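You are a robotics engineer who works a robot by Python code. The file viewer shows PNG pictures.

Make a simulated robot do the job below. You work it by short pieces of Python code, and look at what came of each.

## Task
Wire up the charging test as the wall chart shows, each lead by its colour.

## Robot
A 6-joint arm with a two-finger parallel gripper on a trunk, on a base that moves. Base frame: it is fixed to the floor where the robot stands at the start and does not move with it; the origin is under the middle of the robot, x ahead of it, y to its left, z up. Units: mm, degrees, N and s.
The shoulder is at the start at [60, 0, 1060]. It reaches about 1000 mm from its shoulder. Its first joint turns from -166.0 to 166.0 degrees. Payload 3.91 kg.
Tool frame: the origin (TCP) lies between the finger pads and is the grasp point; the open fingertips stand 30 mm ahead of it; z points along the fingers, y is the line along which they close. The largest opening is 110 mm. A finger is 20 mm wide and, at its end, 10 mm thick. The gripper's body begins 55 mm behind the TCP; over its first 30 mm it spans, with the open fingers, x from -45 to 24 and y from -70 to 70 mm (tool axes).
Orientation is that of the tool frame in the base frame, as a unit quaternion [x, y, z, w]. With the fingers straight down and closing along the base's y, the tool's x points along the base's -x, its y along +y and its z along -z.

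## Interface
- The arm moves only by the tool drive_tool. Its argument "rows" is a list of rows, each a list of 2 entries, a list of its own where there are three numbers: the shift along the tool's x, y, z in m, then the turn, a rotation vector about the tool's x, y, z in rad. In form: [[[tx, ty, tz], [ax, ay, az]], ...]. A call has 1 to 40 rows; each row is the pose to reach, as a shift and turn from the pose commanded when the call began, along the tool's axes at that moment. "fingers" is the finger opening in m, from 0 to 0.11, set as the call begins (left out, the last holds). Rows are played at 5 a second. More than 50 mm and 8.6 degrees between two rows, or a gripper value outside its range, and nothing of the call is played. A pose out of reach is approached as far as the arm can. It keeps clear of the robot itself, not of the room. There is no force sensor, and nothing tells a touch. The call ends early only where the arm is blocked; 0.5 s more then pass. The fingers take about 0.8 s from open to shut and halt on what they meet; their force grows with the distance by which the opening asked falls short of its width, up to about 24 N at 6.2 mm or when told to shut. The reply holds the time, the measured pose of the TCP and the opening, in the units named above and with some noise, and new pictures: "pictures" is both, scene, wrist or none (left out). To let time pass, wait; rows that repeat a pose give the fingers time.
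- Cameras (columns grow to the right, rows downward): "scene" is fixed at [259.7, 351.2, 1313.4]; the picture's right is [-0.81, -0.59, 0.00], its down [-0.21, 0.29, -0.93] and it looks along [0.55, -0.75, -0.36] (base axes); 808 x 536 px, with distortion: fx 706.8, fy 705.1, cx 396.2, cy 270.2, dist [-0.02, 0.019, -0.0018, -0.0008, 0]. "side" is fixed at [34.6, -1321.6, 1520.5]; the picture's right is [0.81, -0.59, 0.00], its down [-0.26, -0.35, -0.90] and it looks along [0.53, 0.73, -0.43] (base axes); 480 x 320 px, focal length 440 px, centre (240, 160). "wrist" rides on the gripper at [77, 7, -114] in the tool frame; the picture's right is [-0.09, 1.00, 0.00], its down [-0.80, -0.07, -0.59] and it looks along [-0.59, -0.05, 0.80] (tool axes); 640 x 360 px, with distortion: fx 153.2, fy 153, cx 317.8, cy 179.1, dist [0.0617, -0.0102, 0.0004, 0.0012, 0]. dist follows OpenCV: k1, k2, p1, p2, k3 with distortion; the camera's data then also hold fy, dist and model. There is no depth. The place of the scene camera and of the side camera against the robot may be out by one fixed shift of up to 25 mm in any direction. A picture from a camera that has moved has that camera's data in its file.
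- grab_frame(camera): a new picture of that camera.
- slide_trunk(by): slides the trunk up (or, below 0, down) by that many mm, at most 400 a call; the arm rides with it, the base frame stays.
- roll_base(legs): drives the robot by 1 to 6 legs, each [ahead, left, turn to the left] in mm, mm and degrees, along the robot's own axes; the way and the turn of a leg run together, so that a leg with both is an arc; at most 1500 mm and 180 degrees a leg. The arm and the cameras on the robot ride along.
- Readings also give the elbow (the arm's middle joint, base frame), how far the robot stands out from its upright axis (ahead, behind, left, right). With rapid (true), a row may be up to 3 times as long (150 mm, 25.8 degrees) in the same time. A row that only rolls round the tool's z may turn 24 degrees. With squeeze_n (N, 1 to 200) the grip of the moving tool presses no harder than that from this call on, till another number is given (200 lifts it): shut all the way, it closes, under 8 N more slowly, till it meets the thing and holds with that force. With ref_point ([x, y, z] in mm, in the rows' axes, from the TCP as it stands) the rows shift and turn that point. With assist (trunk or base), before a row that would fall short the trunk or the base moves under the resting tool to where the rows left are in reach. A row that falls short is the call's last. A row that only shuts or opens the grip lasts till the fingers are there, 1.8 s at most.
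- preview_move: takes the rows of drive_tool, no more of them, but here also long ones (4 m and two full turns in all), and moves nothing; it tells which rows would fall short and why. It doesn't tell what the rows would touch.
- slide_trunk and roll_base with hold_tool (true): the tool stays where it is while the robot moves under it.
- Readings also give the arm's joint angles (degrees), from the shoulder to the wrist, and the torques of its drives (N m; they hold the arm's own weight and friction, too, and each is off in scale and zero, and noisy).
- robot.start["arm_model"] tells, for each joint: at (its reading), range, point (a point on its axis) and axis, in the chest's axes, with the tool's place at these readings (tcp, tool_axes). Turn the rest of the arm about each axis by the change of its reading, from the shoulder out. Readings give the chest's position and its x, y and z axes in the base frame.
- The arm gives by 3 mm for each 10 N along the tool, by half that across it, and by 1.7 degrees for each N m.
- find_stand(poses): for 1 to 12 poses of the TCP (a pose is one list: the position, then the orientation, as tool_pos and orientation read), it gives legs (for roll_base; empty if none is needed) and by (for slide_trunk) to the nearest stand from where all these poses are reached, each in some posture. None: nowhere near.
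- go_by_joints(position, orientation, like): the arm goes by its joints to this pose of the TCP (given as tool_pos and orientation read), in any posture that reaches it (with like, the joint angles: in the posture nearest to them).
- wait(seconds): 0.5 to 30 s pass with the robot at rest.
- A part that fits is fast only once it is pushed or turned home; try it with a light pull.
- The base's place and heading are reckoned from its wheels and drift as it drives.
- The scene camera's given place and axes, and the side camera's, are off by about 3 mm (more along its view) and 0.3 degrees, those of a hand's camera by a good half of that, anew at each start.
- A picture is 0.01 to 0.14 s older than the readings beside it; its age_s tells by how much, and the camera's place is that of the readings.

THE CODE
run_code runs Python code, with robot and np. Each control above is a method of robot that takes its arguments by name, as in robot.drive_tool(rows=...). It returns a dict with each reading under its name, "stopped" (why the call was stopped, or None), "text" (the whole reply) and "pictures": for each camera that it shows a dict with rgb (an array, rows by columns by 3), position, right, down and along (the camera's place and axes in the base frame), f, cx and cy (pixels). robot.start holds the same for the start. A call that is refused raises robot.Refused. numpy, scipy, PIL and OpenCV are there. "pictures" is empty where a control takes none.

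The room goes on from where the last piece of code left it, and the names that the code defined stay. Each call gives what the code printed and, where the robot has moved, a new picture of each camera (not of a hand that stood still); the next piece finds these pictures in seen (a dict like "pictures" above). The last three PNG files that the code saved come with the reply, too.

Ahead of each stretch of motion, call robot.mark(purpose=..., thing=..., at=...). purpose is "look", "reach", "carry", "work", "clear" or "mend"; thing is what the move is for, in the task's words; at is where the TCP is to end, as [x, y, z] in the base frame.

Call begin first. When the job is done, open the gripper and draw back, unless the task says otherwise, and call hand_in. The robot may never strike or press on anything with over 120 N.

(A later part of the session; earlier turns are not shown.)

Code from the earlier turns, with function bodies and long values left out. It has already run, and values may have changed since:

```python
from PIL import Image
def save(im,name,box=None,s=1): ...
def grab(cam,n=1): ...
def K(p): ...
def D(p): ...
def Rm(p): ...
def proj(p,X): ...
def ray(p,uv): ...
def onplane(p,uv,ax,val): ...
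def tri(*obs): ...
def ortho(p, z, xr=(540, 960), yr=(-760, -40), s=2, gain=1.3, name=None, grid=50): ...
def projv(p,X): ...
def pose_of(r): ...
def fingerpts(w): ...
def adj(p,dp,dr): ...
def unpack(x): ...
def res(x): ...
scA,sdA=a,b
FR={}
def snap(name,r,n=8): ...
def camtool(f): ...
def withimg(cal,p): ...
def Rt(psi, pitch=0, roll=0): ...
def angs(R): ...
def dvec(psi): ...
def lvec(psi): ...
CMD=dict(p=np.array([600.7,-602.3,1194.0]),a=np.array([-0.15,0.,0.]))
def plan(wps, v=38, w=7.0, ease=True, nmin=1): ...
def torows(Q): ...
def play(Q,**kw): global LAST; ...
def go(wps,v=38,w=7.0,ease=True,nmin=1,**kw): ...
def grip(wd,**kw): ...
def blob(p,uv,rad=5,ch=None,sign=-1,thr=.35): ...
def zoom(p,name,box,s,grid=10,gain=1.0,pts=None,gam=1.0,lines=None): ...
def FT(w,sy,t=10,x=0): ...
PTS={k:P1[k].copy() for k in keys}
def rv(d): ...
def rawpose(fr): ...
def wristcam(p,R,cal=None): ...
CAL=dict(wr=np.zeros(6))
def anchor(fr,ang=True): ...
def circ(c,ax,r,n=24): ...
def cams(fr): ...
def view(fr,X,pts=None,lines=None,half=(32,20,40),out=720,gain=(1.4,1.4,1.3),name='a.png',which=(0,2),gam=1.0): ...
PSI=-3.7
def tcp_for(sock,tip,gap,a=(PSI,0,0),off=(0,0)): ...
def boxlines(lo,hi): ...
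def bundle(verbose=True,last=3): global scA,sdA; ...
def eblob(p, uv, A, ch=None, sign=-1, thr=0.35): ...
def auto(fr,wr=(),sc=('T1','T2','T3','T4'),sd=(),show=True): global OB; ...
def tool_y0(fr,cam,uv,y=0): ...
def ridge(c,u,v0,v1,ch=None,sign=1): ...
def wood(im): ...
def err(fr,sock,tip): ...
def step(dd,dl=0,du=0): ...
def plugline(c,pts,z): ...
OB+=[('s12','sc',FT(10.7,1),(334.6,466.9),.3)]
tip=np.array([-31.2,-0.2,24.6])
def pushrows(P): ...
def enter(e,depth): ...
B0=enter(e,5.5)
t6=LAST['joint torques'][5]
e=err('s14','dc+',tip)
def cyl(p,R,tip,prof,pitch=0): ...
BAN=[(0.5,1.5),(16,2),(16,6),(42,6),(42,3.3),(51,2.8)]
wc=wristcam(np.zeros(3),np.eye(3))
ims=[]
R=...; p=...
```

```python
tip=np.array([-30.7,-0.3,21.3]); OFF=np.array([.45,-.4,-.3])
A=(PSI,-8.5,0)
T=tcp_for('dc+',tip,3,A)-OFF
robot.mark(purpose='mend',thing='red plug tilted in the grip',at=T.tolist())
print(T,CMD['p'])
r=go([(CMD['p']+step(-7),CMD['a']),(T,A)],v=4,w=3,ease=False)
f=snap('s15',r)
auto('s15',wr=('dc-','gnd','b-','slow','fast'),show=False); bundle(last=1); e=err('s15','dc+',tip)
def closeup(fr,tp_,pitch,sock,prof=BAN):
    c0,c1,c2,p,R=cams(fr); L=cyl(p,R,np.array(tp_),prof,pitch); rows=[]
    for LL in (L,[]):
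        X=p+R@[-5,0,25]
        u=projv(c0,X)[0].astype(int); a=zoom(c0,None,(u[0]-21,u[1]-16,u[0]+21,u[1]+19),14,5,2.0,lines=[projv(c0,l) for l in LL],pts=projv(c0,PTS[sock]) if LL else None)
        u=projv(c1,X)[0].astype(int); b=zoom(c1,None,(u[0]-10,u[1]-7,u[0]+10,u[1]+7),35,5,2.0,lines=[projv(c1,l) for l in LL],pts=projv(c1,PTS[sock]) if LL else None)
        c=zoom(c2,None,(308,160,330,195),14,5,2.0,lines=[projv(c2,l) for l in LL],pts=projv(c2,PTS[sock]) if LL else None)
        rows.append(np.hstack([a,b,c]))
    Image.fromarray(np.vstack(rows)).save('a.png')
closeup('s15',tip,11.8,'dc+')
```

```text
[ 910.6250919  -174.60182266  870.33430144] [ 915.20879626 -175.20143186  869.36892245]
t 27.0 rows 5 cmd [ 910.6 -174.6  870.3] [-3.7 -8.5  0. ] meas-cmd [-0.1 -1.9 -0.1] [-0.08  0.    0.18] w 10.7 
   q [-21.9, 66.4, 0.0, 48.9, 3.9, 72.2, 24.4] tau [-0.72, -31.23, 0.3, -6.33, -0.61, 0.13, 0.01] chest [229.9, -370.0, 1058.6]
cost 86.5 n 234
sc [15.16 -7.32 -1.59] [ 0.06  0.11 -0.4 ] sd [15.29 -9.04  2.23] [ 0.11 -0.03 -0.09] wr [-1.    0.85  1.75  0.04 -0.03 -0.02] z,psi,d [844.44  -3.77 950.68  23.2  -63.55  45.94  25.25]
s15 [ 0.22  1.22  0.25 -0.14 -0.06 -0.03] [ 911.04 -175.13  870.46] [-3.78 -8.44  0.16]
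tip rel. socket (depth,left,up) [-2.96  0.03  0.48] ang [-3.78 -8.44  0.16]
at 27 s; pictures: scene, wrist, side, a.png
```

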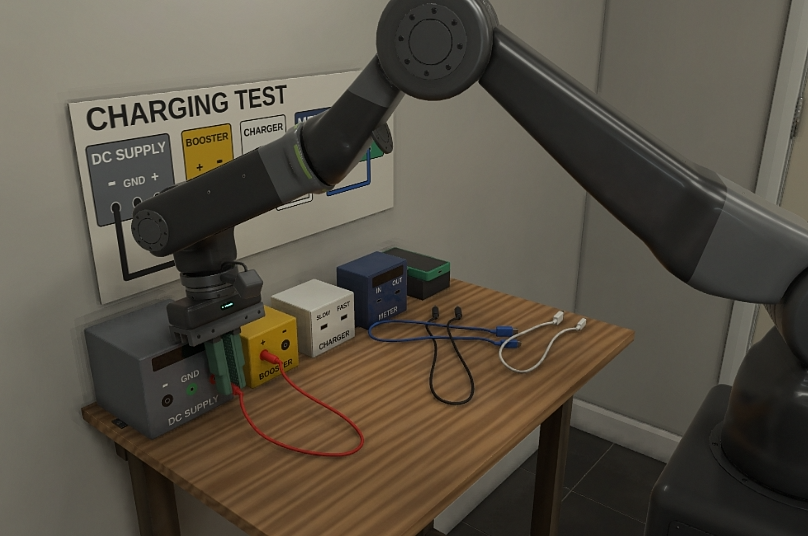

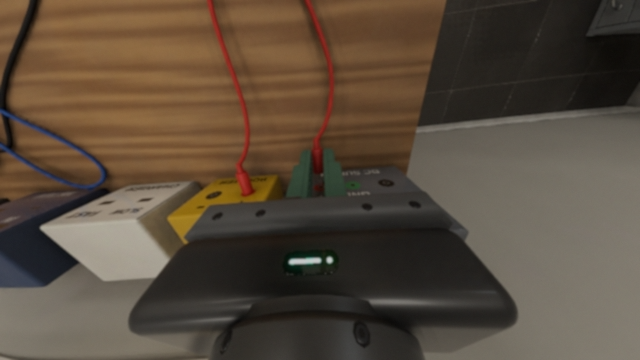

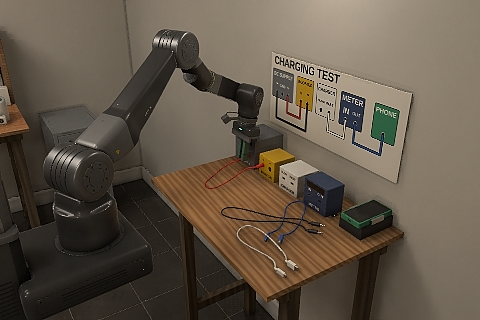

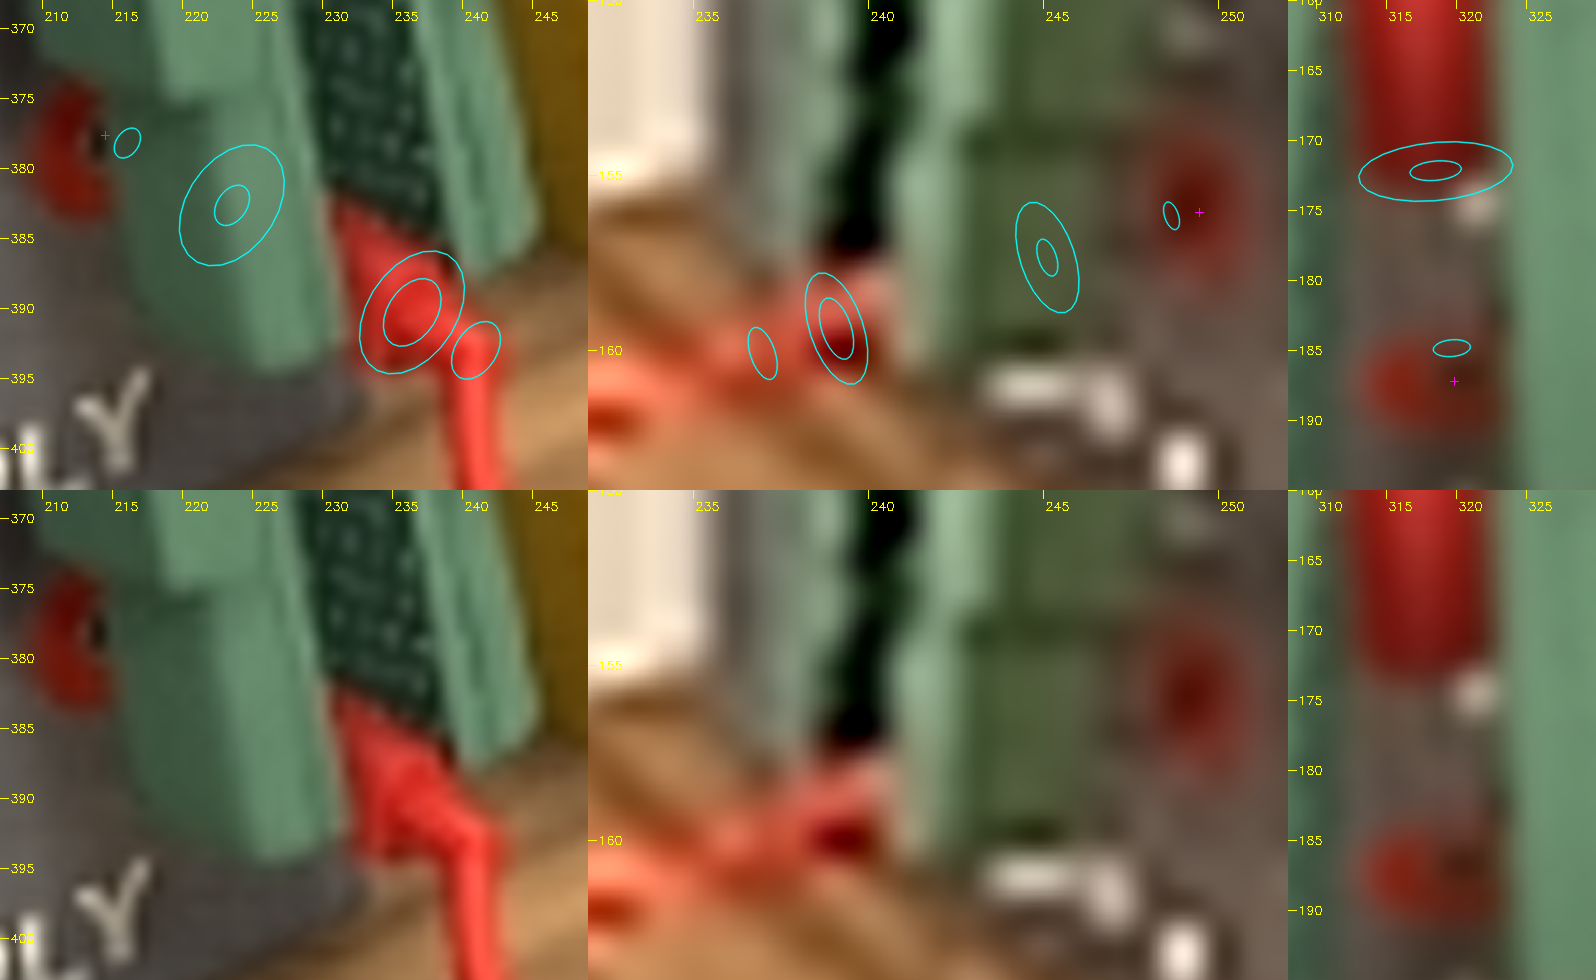

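```python
robot.mark(purpose='work',thing='red plug into DC SUPPLY +',at=tcp_for('dc+',tip,-16).tolist())
B0=enter(e,5.0)
f=snap('s16',LAST)
auto('s16',wr=('dc-','gnd','b-','slow','fast'),show=False); bundle(last=1); e=err('s16','dc+',tip)
closeup('s16',tip,11.8,'dc+')
```

```text
t 28.4 rows 5 cmd [ 918.6 -175.1  869.9] [-3.7 -8.5  0. ] meas-cmd [ 0.8  0.4 -0.1] [-0.08  0.    0.18] w 10.7 
   q [-21.7, 67.4, 0.0, 46.8, 3.9, 73.4, 24.2] tau [0.24, -30.08, 0.0, -7.68, -1.09, -0.49, 0.08] chest [229.4, -371.3, 1060.0]
cost 90.4 n 243
sc [15.17 -7.2  -1.58] [ 0.06  0.11 -0.41] sd [15.21 -9.14  2.29] [ 0.1  -0.03 -0.09] wr [-0.98  0.87  1.73  0.05 -0.04 -0.01] z,psi,d [844.4   -3.77 950.68  23.19 -63.54  45.96  25.26]
s16 [-0.12 -0.37  0.38 -0.08 -0.02 -0.13] [ 918.36 -175.28  870.33] [-3.73 -8.48  0.22]
tip rel. socket (depth,left,up) [4.32 0.35 0.37] ang [-3.73 -8.48  0.22]
at 28 s; pictures: scene, wrist, side, a.png
```

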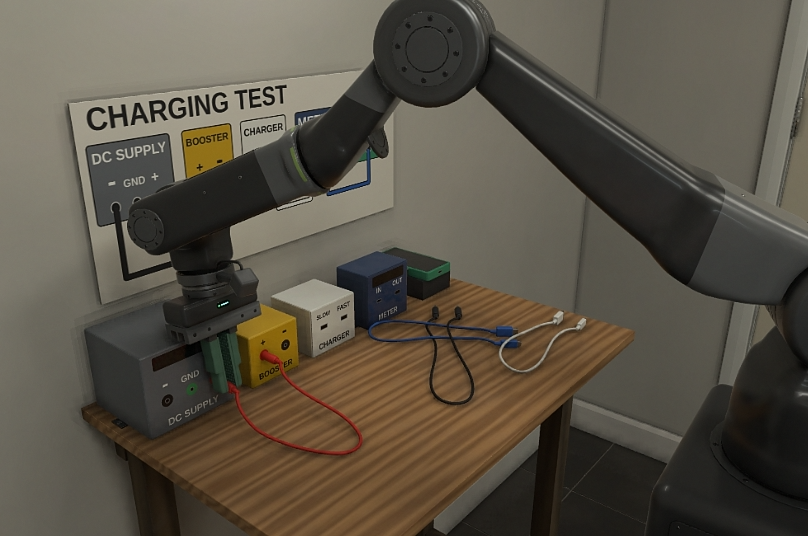

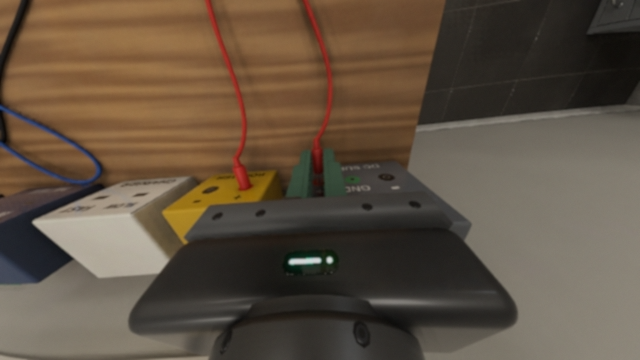

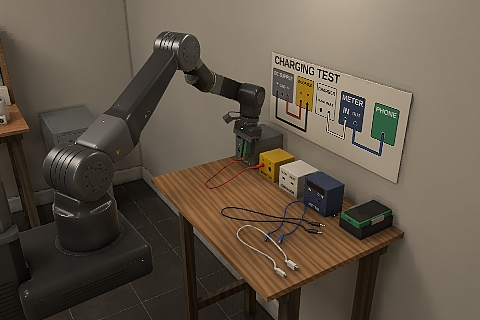

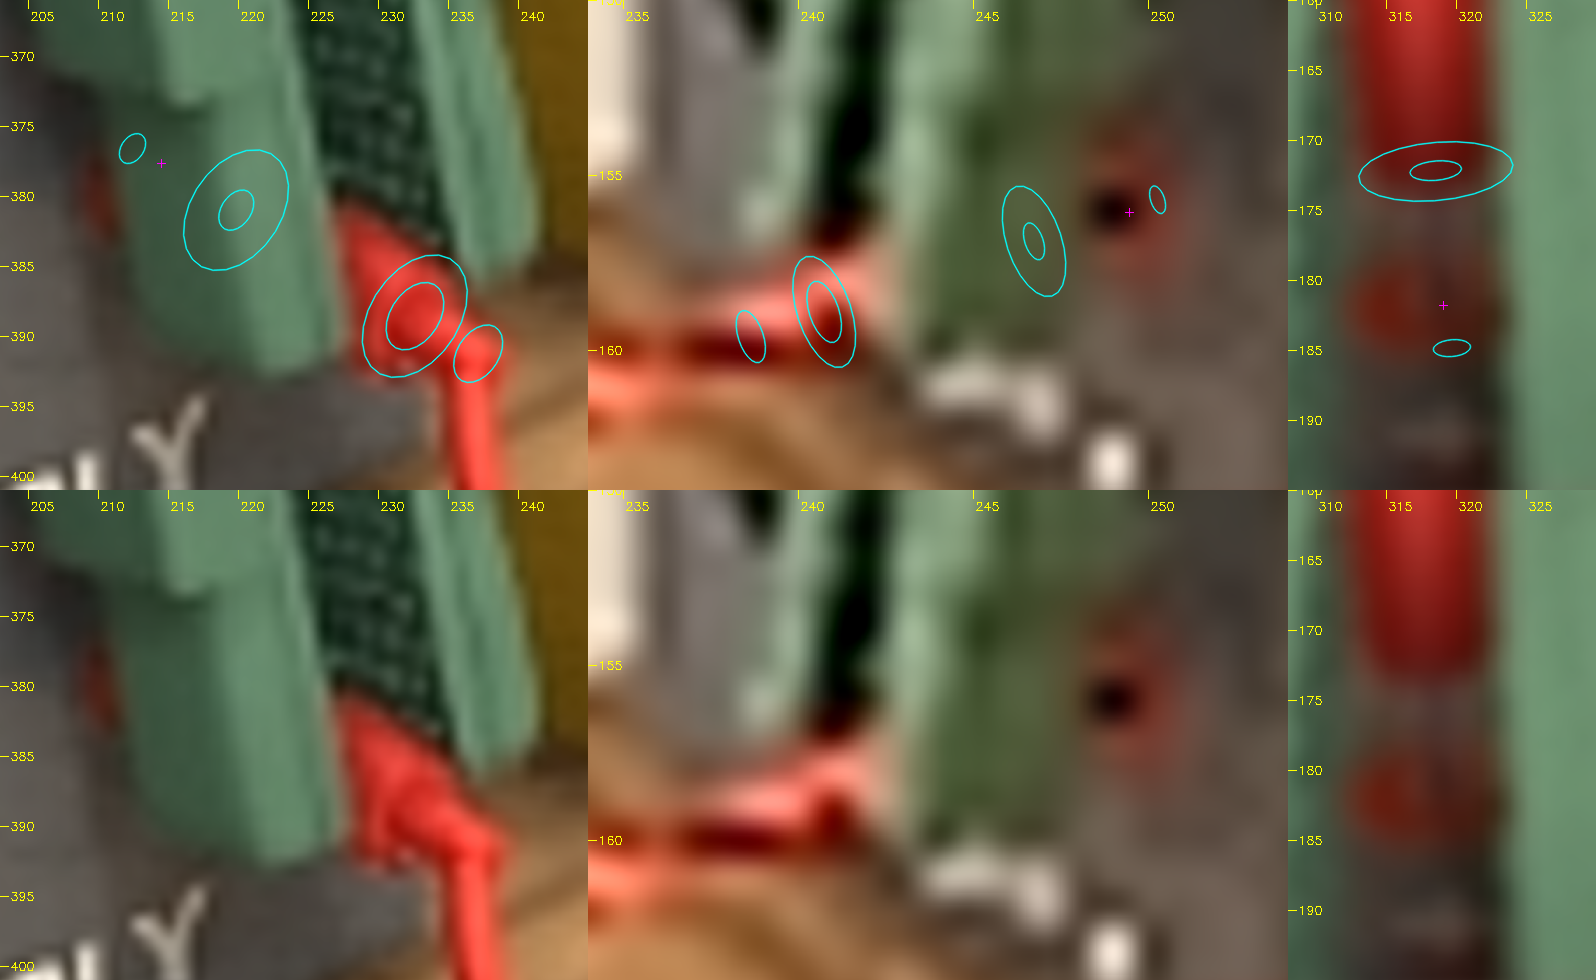

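```python
piv=np.array([-8,0,26.0])
pv0=CMD['p']+Rt(*CMD['a'])@piv   # commanded pivot at commanded depth 5
Q=[]
for d,ph,up in [(7,8,.2),(9.5,6.2,.5),(12,4.2,.8),(14.3,2.2,.9),(16.5,.7,.9),(18.5,0,.9),(20,0,.9)]:
    a=np.array([PSI,-ph,0]); Q.append(np.r_[pv0+step(d-5,-.2,up)-Rt(*a)@piv,a])
r=play(Q)
f=snap('s17',LAST)
auto('s17',wr=('dc-','gnd','b-','slow','fast'),show=False); bundle(last=1)
tip=np.array([-31.2,0,26]); e=err('s17','dc+',tip)
closeup('s17',tip,0,'dc+')
```

```text
t 30.0 rows 7 cmd [ 929.6 -176.1  869.9] [-3.7  0.   0. ] meas-cmd [-8.2 -0.2 -1.3] [-0.09 -1.83 -0.29] w 10.8 
   q [-22.5, 65.5, 0.0, 51.8, 0.7, 64.4, 25.9] tau [5.21, -34.22, 0.3, -14.63, -3.36, -4.57, 0.02] chest [227.3, -372.0, 1059.3]
cost 97.0 n 252
sc [15.3  -7.21 -1.62] [ 0.06  0.11 -0.41] sd [15.25 -9.15  2.28] [ 0.1  -0.03 -0.09] wr [-0.97  0.88  1.74  0.05 -0.04 -0.01] z,psi,d [844.4   -3.77 950.62  23.2  -63.53  45.96  25.27]
s17 [ 0.17  0.27  0.18  0.   -0.1   0.01] [ 921.88 -175.79  868.16] [-3.63 -1.79 -0.09]
  big ('s17', 'wr', 'dc-') [0.53 0.16]
tip rel. socket (depth,left,up) [11.07  0.33 -3.16] ang [-3.63 -1.79 -0.09]
at 30 s; pictures: scene, wrist, side, a.png
```

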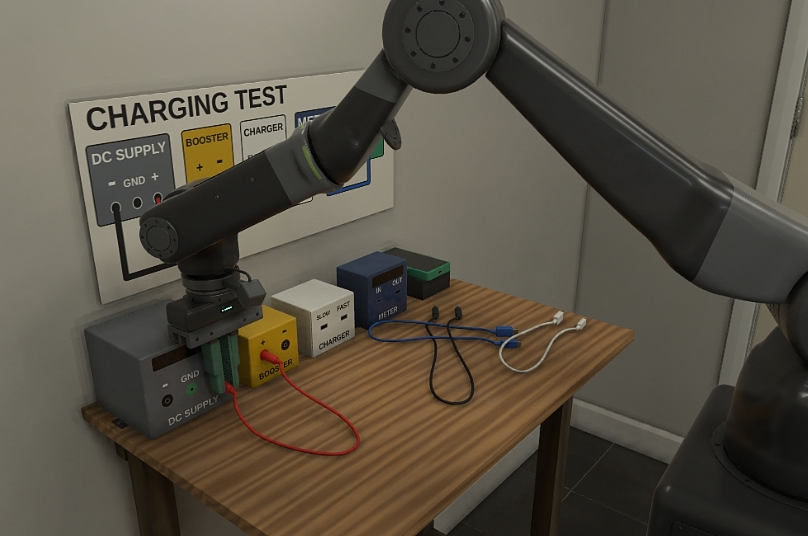

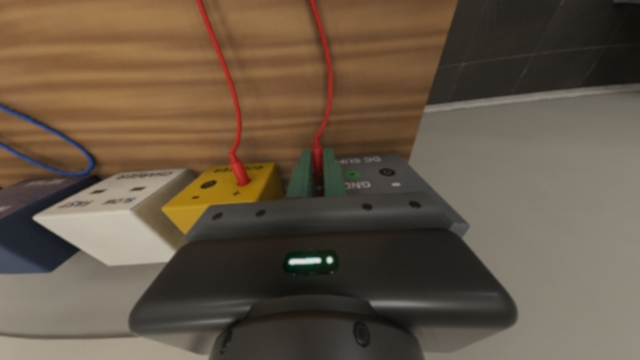

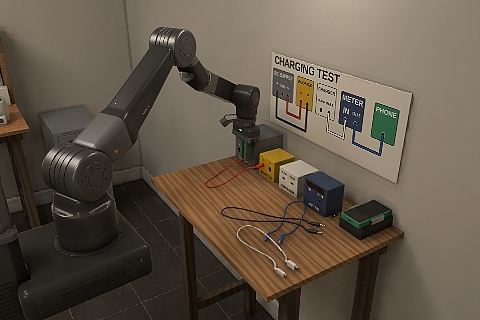

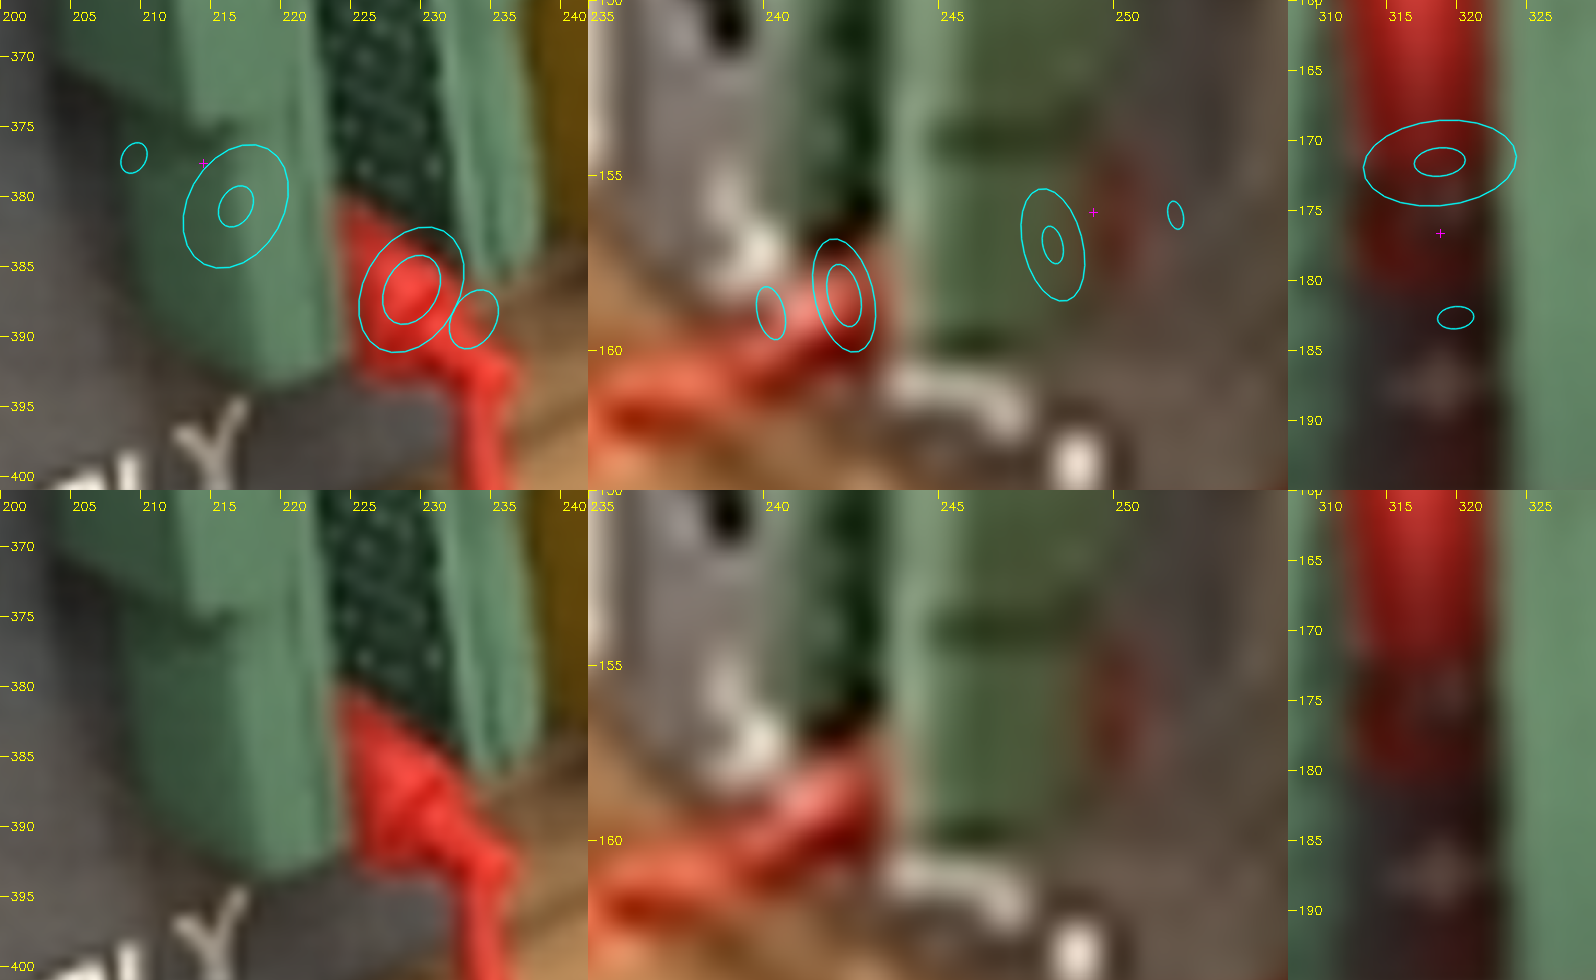

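```python
p,R=CAL['T']['s17']
robot.mark(purpose='mend',thing='red plug binding in DC SUPPLY +',at=[919,-175.6,860])
r=go([(p-[.4,-.3,0],(PSI,-1.8,0))],v=4,ease=False)
a=np.array([PSI,8,0])
# plug's body centre, on the slanted axis
Xc=PTS['dc+']+step(-22,0,-3.9)
T=Xc-Rt(*a)@np.array([0,0,18])-[.4,-.3,0]
print(T)
Q=np.vstack([np.r_[CMD['p'],CMD['a']]]*2+[plan([(T,a)],v=4,w=3.5,ease=False)])
r=play(Q,fingers=.024)
f=snap('s18',LAST)
auto('s18',wr=('dc-','gnd','b-','slow','fast'),show=False); bundle(last=1)
tip=np.array([-29,0,18]); e=err('s18','dc+',tip)
closeup('s18',tip,0,'dc+')
p,R=CAL['T']['s18']
view('s18',PTS['dc+']-18*dvec(PSI),pts=[p+R@(tip+[x,0,0]) for x in(0,16,42,51)]+[PTS['dc+']],half=(24,20,30),gain=(1.6,1.4,1.8),name='b.png')
```

```text
t 30.9 rows 3 cmd [ 921.5 -175.5  868.2] [-3.7 -1.8  0. ] meas-cmd [ 0.  -1.   0.5] [ 0.15 -0.16  0.28] w 10.9 
   q [-22.4, 65.2, 0.0, 52.2, 1.2, 64.2, 25.5] tau [0.94, -29.37, 0.11, -6.47, -1.21, -0.81, 0.05] chest [228.5, -372.0, 1059.6]
[ 916.27233308 -175.48916938  858.28199773]
t 32.7 rows 5 cmd [ 916.3 -175.5  858.3] [-3.7  8.   0. ] meas-cmd [ 0.4 -0.7  0.8] [ 0.16 -0.07 -0.33] w 23.5 
   q [-24.1, 62.3, 0.0, 62.6, -5.3, 48.2, 31.1] tau [-0.57, -29.66, 0.61, -5.75, -0.89, -0.16, 0.04] chest [228.5, -371.9, 1059.6]
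 skip sc T1
cost 117.0 n 260
sc [15.5  -7.18 -1.71] [ 0.06  0.11 -0.42] sd [15.36 -8.97  2.15] [ 0.11 -0.03 -0.09] wr [-0.96  0.89  1.71  0.05 -0.03  0.  ] z,psi,d [844.46  -3.78 950.63  23.17 -63.52  45.99  25.28]
s18 [-0.09  0.37 -0.46  0.01  0.1  -0.03] [ 916.82 -175.55  858.22] [-3.52  7.85 -0.12]
  big ('s18', 'wr', 'gnd') [-1.64 -0.1 ]
tip rel. socket (depth,left,up) [ 6.82  0.34 -0.07] ang [-3.52  7.85 -0.12]
  cam 0 box (199, 358, 247, 406) s 15 xoff 0
  cam 2 box (287, 138, 347, 198) s 12 xoff 720
at 33 s; pictures: scene, wrist, side, a.png, b.png
```

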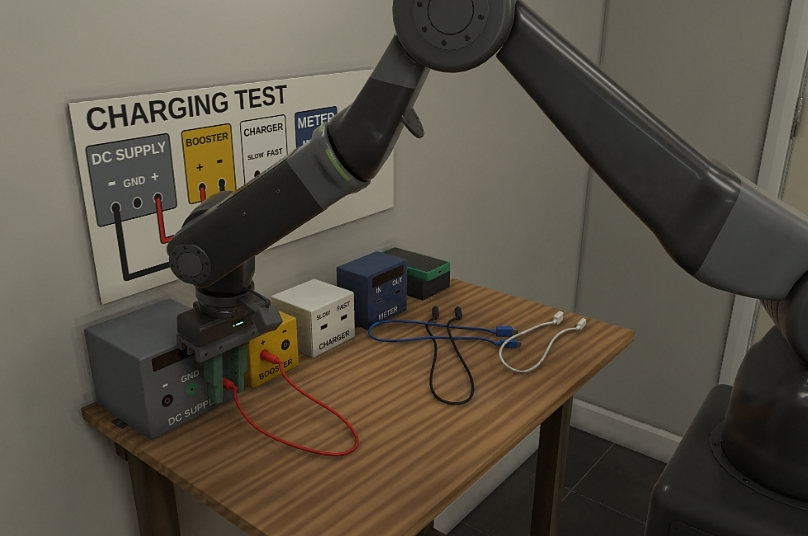

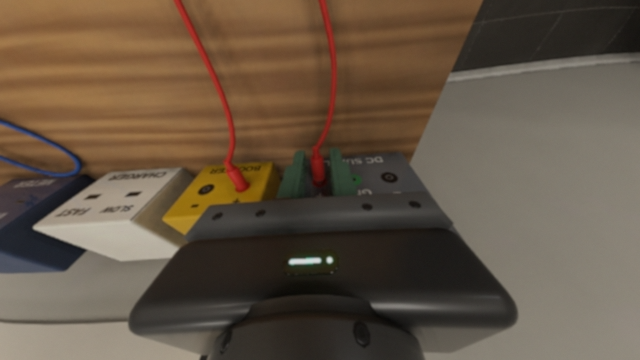

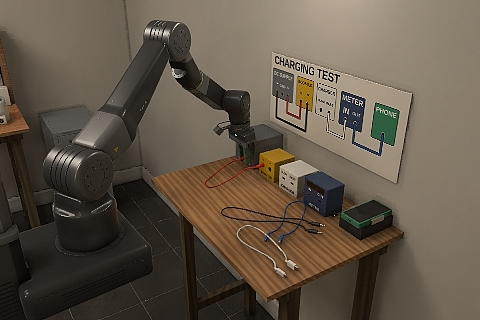

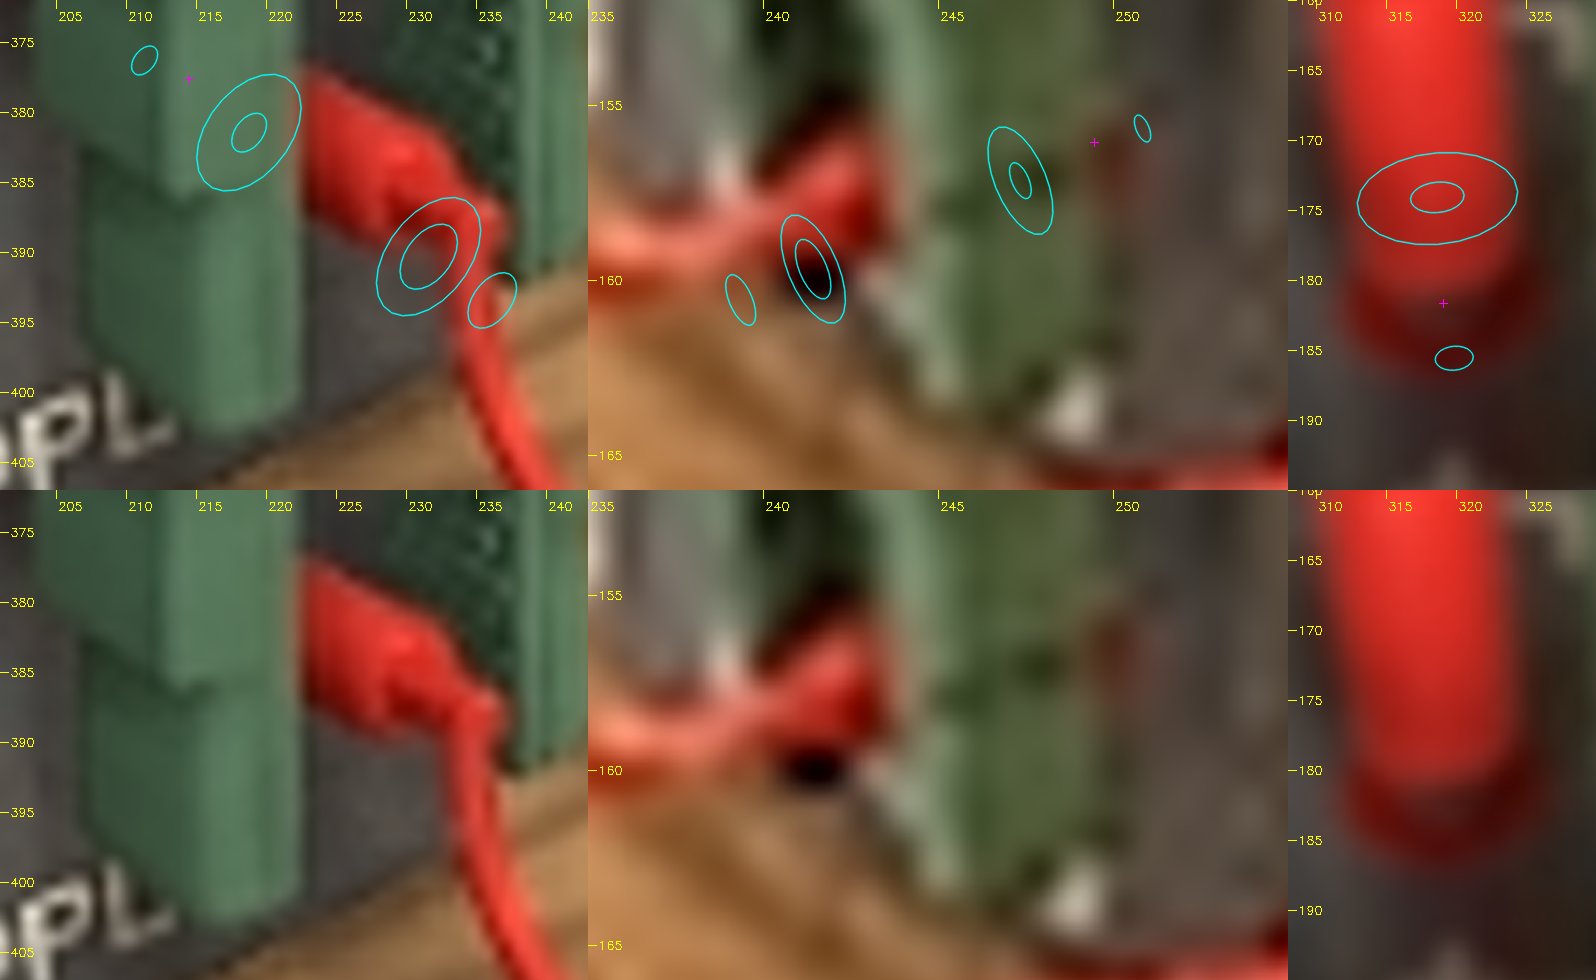

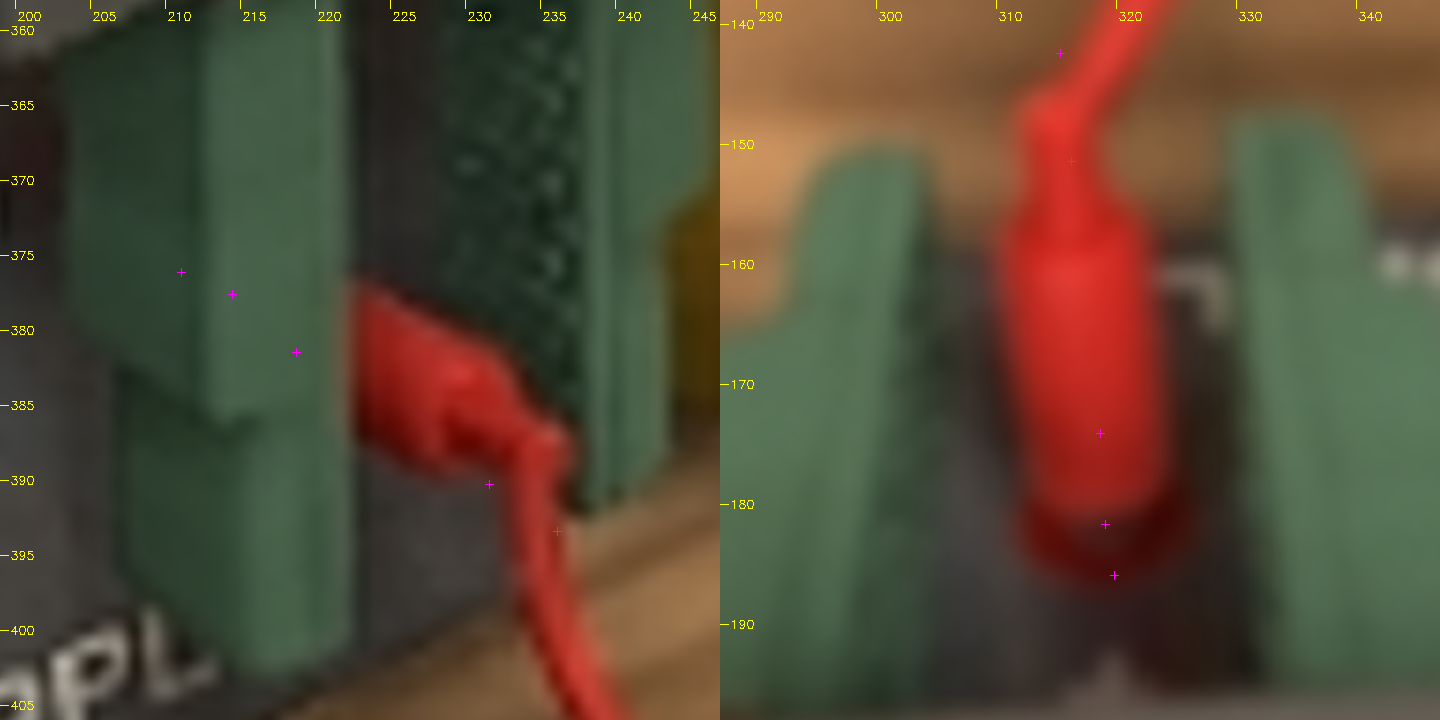

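```python
OB=[o for o in OB if o[:3]!=('s18','wr','gnd')]
def on_axis_plane(c,uv,sock):
    d=ray(c,uv); l=lvec(PSI); X=c['position']+d*((PTS[sock]-c['position'])@l)/(d@l); e=X-PTS[sock]; return np.array([e@dvec(PSI),e[2]]).round(1)
print(on_axis_plane(scA,(235.3,388.2),'dc+'),'ref seated',on_axis_plane(scA,(280.4,362),'b+'))
r=grip(0)
robot.mark(purpose='work',thing='red plug home in DC SUPPLY +',at=(CMD['p']+step(7)).tolist())
b=CMD['p'].copy()
r=pushrows([b+step(d) for d in (3,6,9,11)])
f=snap('s19',LAST)
auto('s19',wr=('dc-','b-','slow','fast'),show=False); bundle(last=2)
view('s19',PTS['dc+']-18*dvec(PSI),pts=[PTS['dc+']+step(-x) for x in(0,26,35)],half=(24,20,30),gain=(1.6,1.4,1.8),name='b.png')
```

```text
[-42.8   0.2] ref seated [-34.8   0.2]
t 33.2 rows 1 cmd [ 916.3 -175.5  858.3] [-3.7  8.   0. ] meas-cmd [ 0.6 -0.4  1. ] [ 0.16 -0.07 -0.33] w 10.6 
   q [-24.1, 62.3, 0.0, 62.6, -5.3, 48.3, 31.1] tau [-0.59, -28.96, 0.03, -5.86, -0.71, -0.11, 0.04] chest [228.7, -371.9, 1059.6]
t 34.2 rows 4 cmd [ 927.2 -176.2  858.3] [-3.7  8.   0. ] meas-cmd [-3.9  0.2  0.6] [ 0.28 -0.41 -0.46] w 10.6 
   q [-23.7, 63.2, 0.0, 60.4, -4.9, 49.9, 30.3] tau [3.58, -29.99, -0.05, -9.61, -1.98, -2.01, 0.02] chest [228.1, -371.2, 1060.5]
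 skip sc T1
cost 104.6 n 266
sc [15.54 -7.24 -1.72] [ 0.06  0.11 -0.42] sd [15.33 -9.02  2.21] [ 0.11 -0.03 -0.09] wr [-0.98  0.9   1.75  0.05 -0.03  0.  ] z,psi,d [844.41  -3.77 950.61  23.19 -63.52  45.97  25.26]
s18 [-0.22  0.55 -0.34  0.02  0.07 -0.03] [ 916.69 -175.38  858.34] [-3.52  7.88 -0.1 ]
s19 [ 0.21  0.28  0.36  0.   -0.07  0.02] [ 923.73 -175.81  858.69] [-3.37  7.57 -0.2 ]
  cam 0 box (199, 358, 247, 406) s 15 xoff 0
  cam 2 box (286, 133, 346, 193) s 12 xoff 720
at 34 s; pictures: scene, wrist, side, b.png
```

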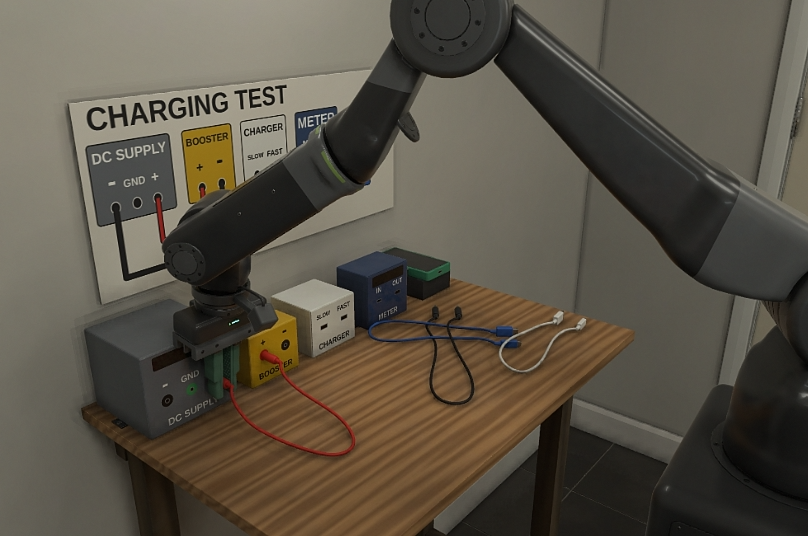

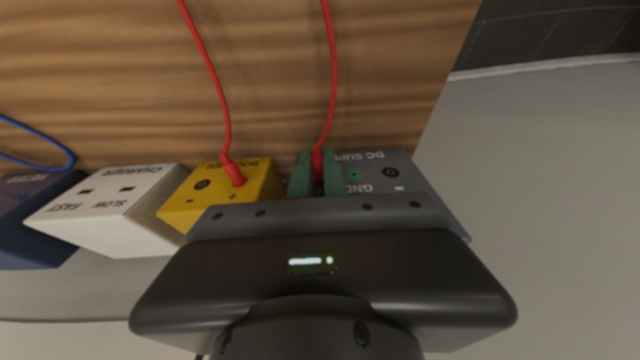

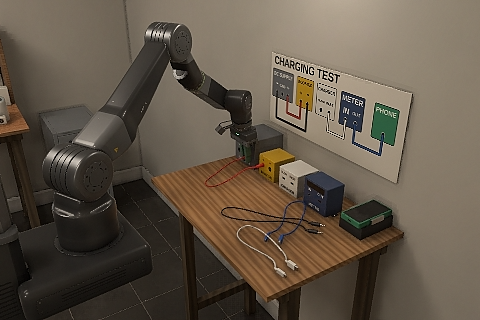

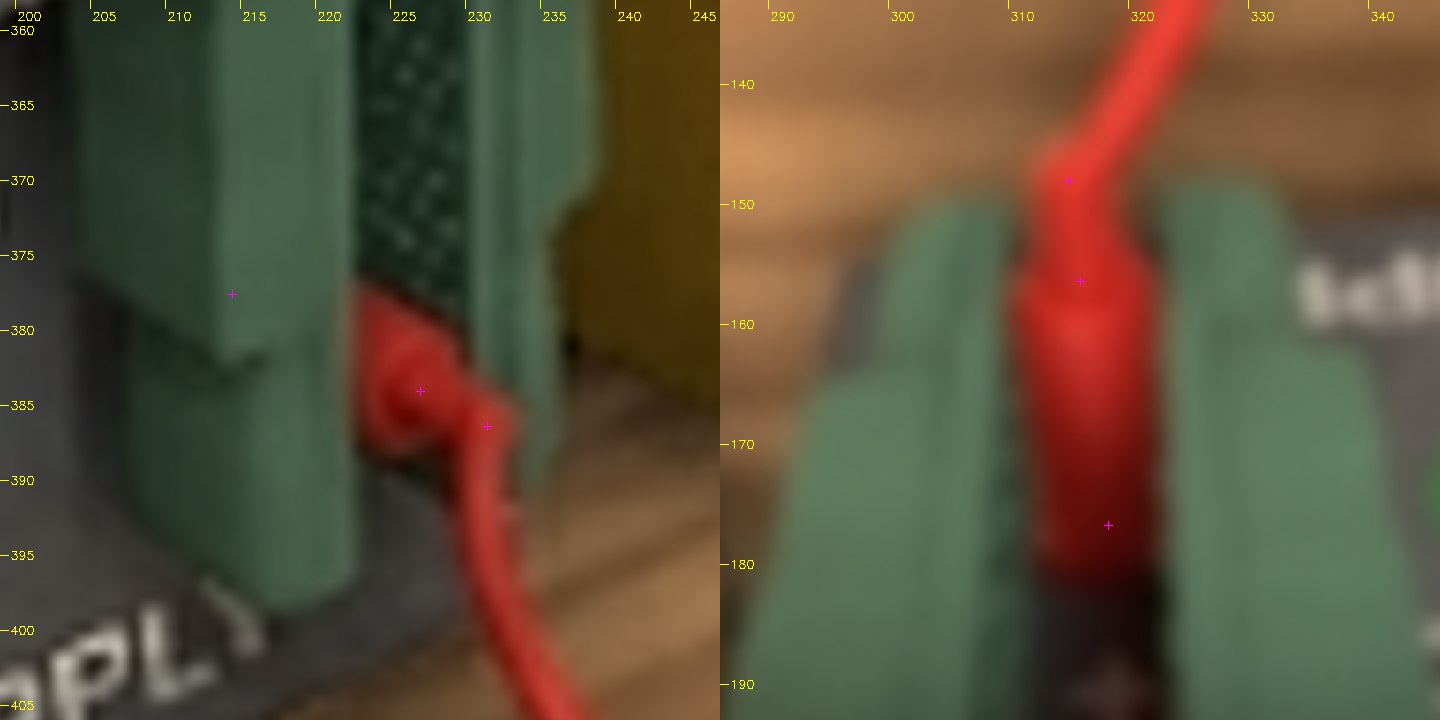

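```python
r=pushrows([b+step(12.7)])
f=snap('s20',LAST); auto('s20',wr=('dc-','b-','slow','fast'),show=False)
r=pushrows([b+step(d) for d in (9,5.4)])
f=snap('s21',LAST); auto('s21',wr=('dc-','b-','slow','fast'),show=False); bundle(last=3)
c0,c1,c2,p,R=cams('s21')
zoom(c0,'a.png',(410,290,480,345),18,5,1.6)
zoom(c1,'b.png',(295,212,335,240),30,5,1.6)
zoom(cams('s10')[2],'c.png',(0,90,80,170),10,5,1.6)
```

```text
t 34.6 rows 1 cmd [ 928.9 -176.3  858.3] [-3.7  8.   0. ] meas-cmd [-5.5  0.3  0.6] [ 0.17 -0.41 -0.46] w 10.6 
   q [-23.7, 63.3, 0.0, 60.1, -4.8, 50.1, 30.2] tau [3.53, -29.53, 0.11, -11.27, -2.34, -2.81, 0.08] chest [227.4, -371.4, 1059.9]
 skip sc T1
t 35.3 rows 2 cmd [ 921.7 -175.8  858.3] [-3.7  8.   0. ] meas-cmd [ 1.5 -0.2  0.5] [ 0.27  0.04 -0.22] w 10.6 
   q [-23.8, 62.8, 0.0, 61.2, -5.1, 49.0, 30.5] tau [0.4, -28.51, 0.34, -4.28, -1.03, 0.48, 0.12] chest [229.4, -371.6, 1058.4]
 skip sc T1
cost 107.1 n 280
sc [15.49 -7.36 -1.73] [ 0.06  0.12 -0.42] sd [15.3  -9.08  2.24] [ 0.11 -0.03 -0.09] wr [-0.99  0.9   1.78  0.06 -0.04 -0.  ] z,psi,d [844.38  -3.77 950.6   23.2  -63.51  45.95  25.26]
s19 [ 0.21  0.25  0.34  0.   -0.07  0.02] [ 923.72 -175.85  858.67] [-3.37  7.57 -0.19]
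s20 [ 0.21  0.27  0.33 -0.   -0.04  0.03] [ 923.8 -175.8  858.7] [-3.41  7.49 -0.21]
s21 [-0.11  0.16 -0.08  0.    0.01 -0.03] [ 923.73 -175.8   858.52] [-3.4   7.99 -0.08]
at 35 s; pictures: scene, wrist, side, a.png, b.png, c.png
```

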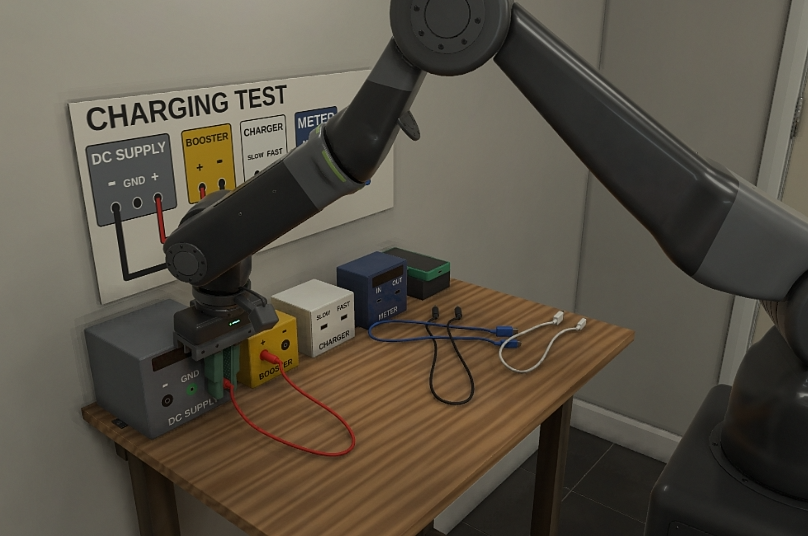

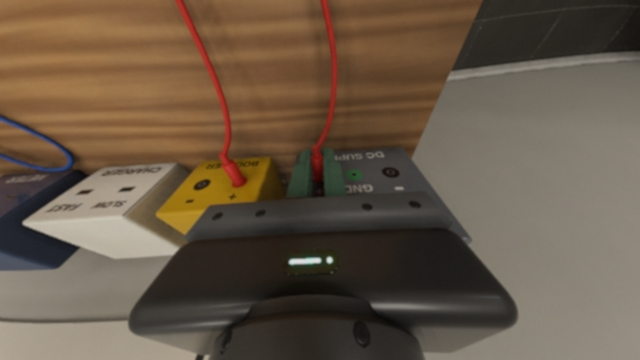

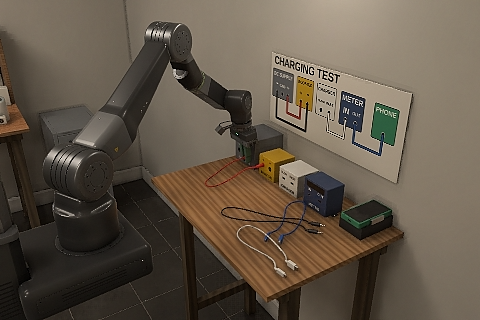

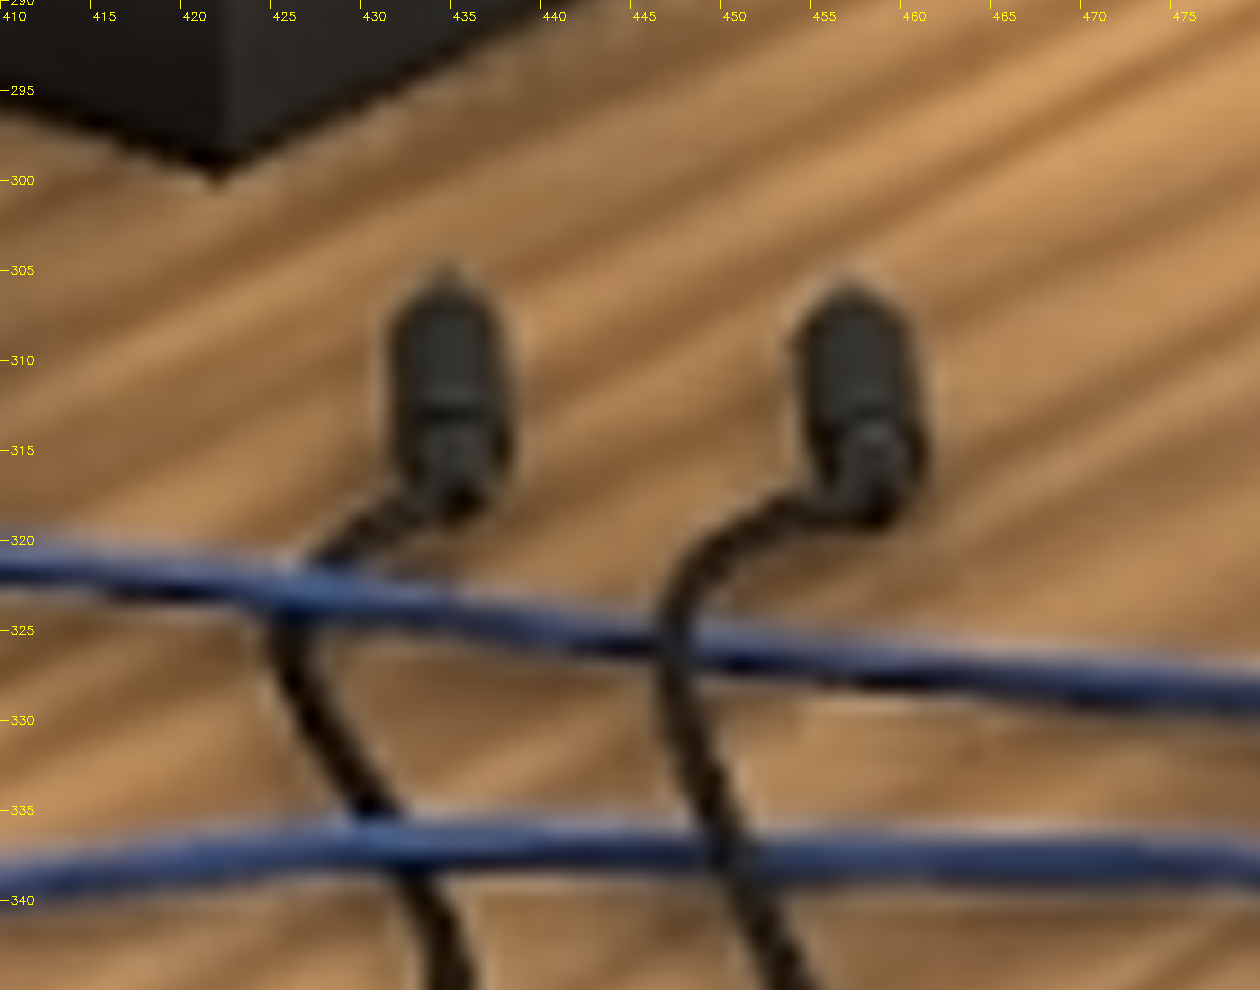

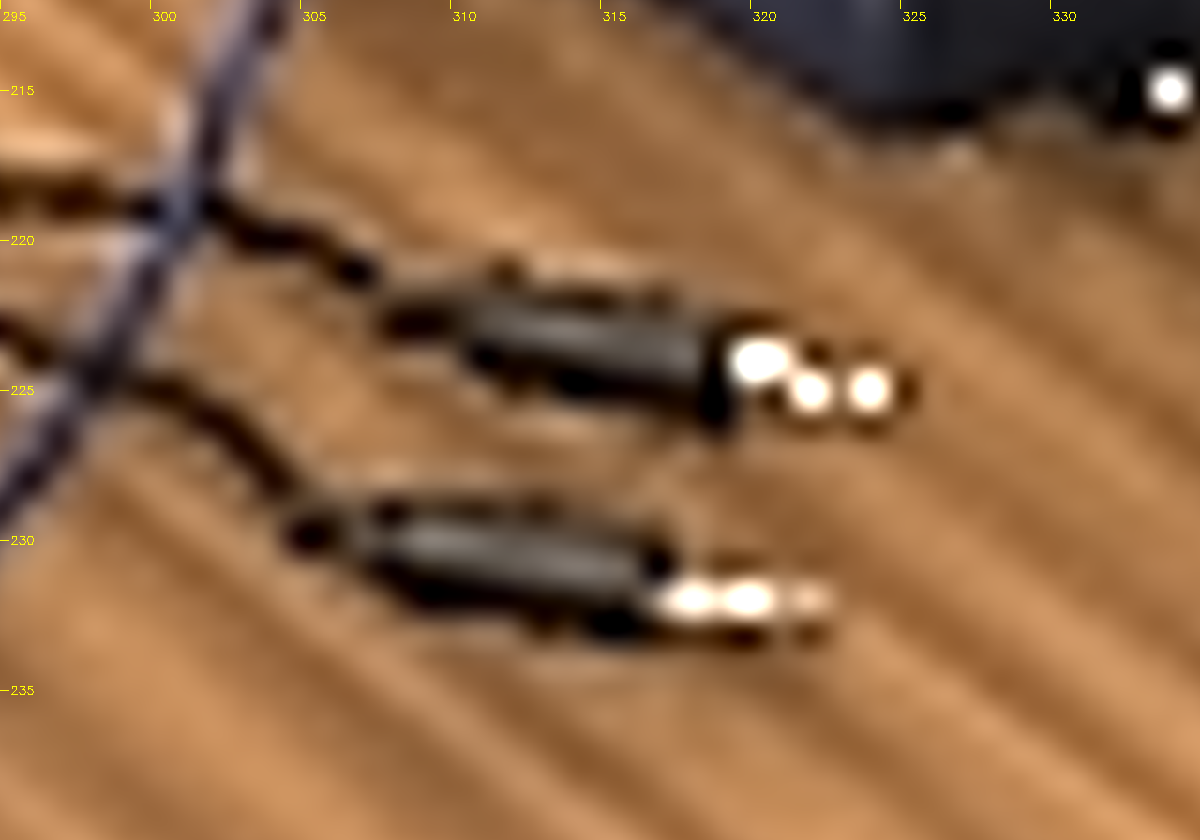

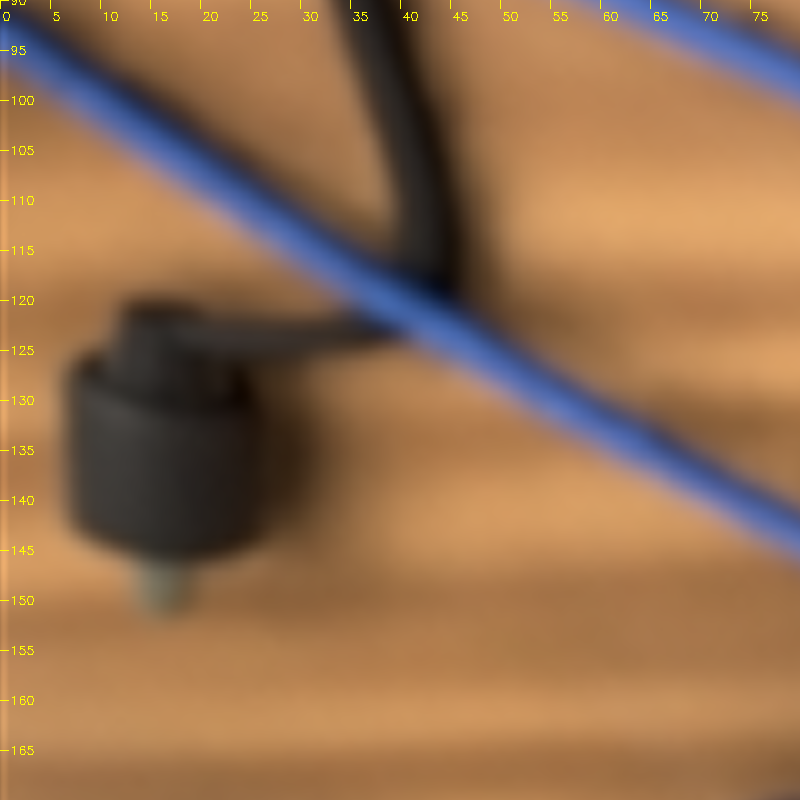

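```python
for nm,ts,rs,tsc,rsc in [('blk2',(322.7,232.2),(304.8,229.8),(456.9,305.6),(458.7,317)),('blk1',(325.3,225.1),(307.7,222.6),(434.7,305),(435.1,316.7))]:
    print(nm,tri((scA,tsc),(sdA,ts)),tri((scA,rsc),(sdA,rs)))
    plugline(sdA,[ts,rs],806); plugline(scA,[tsc,rsc],806); print(PTS[nm])
ortho(withimg(scA,FR['s21']['sc']),802,name='a.png');
```

```text
blk2 (array([ 847.7, -638.6,  805.7]), [array([-0.2, -0.3]), array([-0.1,  0.2])]) (array([ 818.6, -598.2,  805.2]), [array([0.4, 0.6]), array([ 0.2, -0.4])])
[[ 848.2 -638.5  806. ]
 [ 815.9 -600.   806. ]] -50.0 [50.3]
[[ 846.4 -637.2  806. ]
 [ 819.5 -598.4  806. ]] -55.3 [47.2]
[ 830.94215594 -615.11438727  806.23608572]
blk1 (array([ 880.2, -617.7,  805.6]), [array([-0.1, -0.1]), array([-0. ,  0.1])]) (array([ 851.6, -576.2,  804.9]), [array([0.5, 0.7]), array([ 0.3, -0.4])])
[[ 880.2 -617.9  806. ]
 [ 848.3 -578.4  806. ]] -51.2 [50.8]
[[ 879.4 -616.7  806. ]
 [ 852.5 -576.1  806. ]] -56.5 [48.6]
[ 863.00873418 -592.91312799  806.59026894]
at 35 s; pictures: a.png
```

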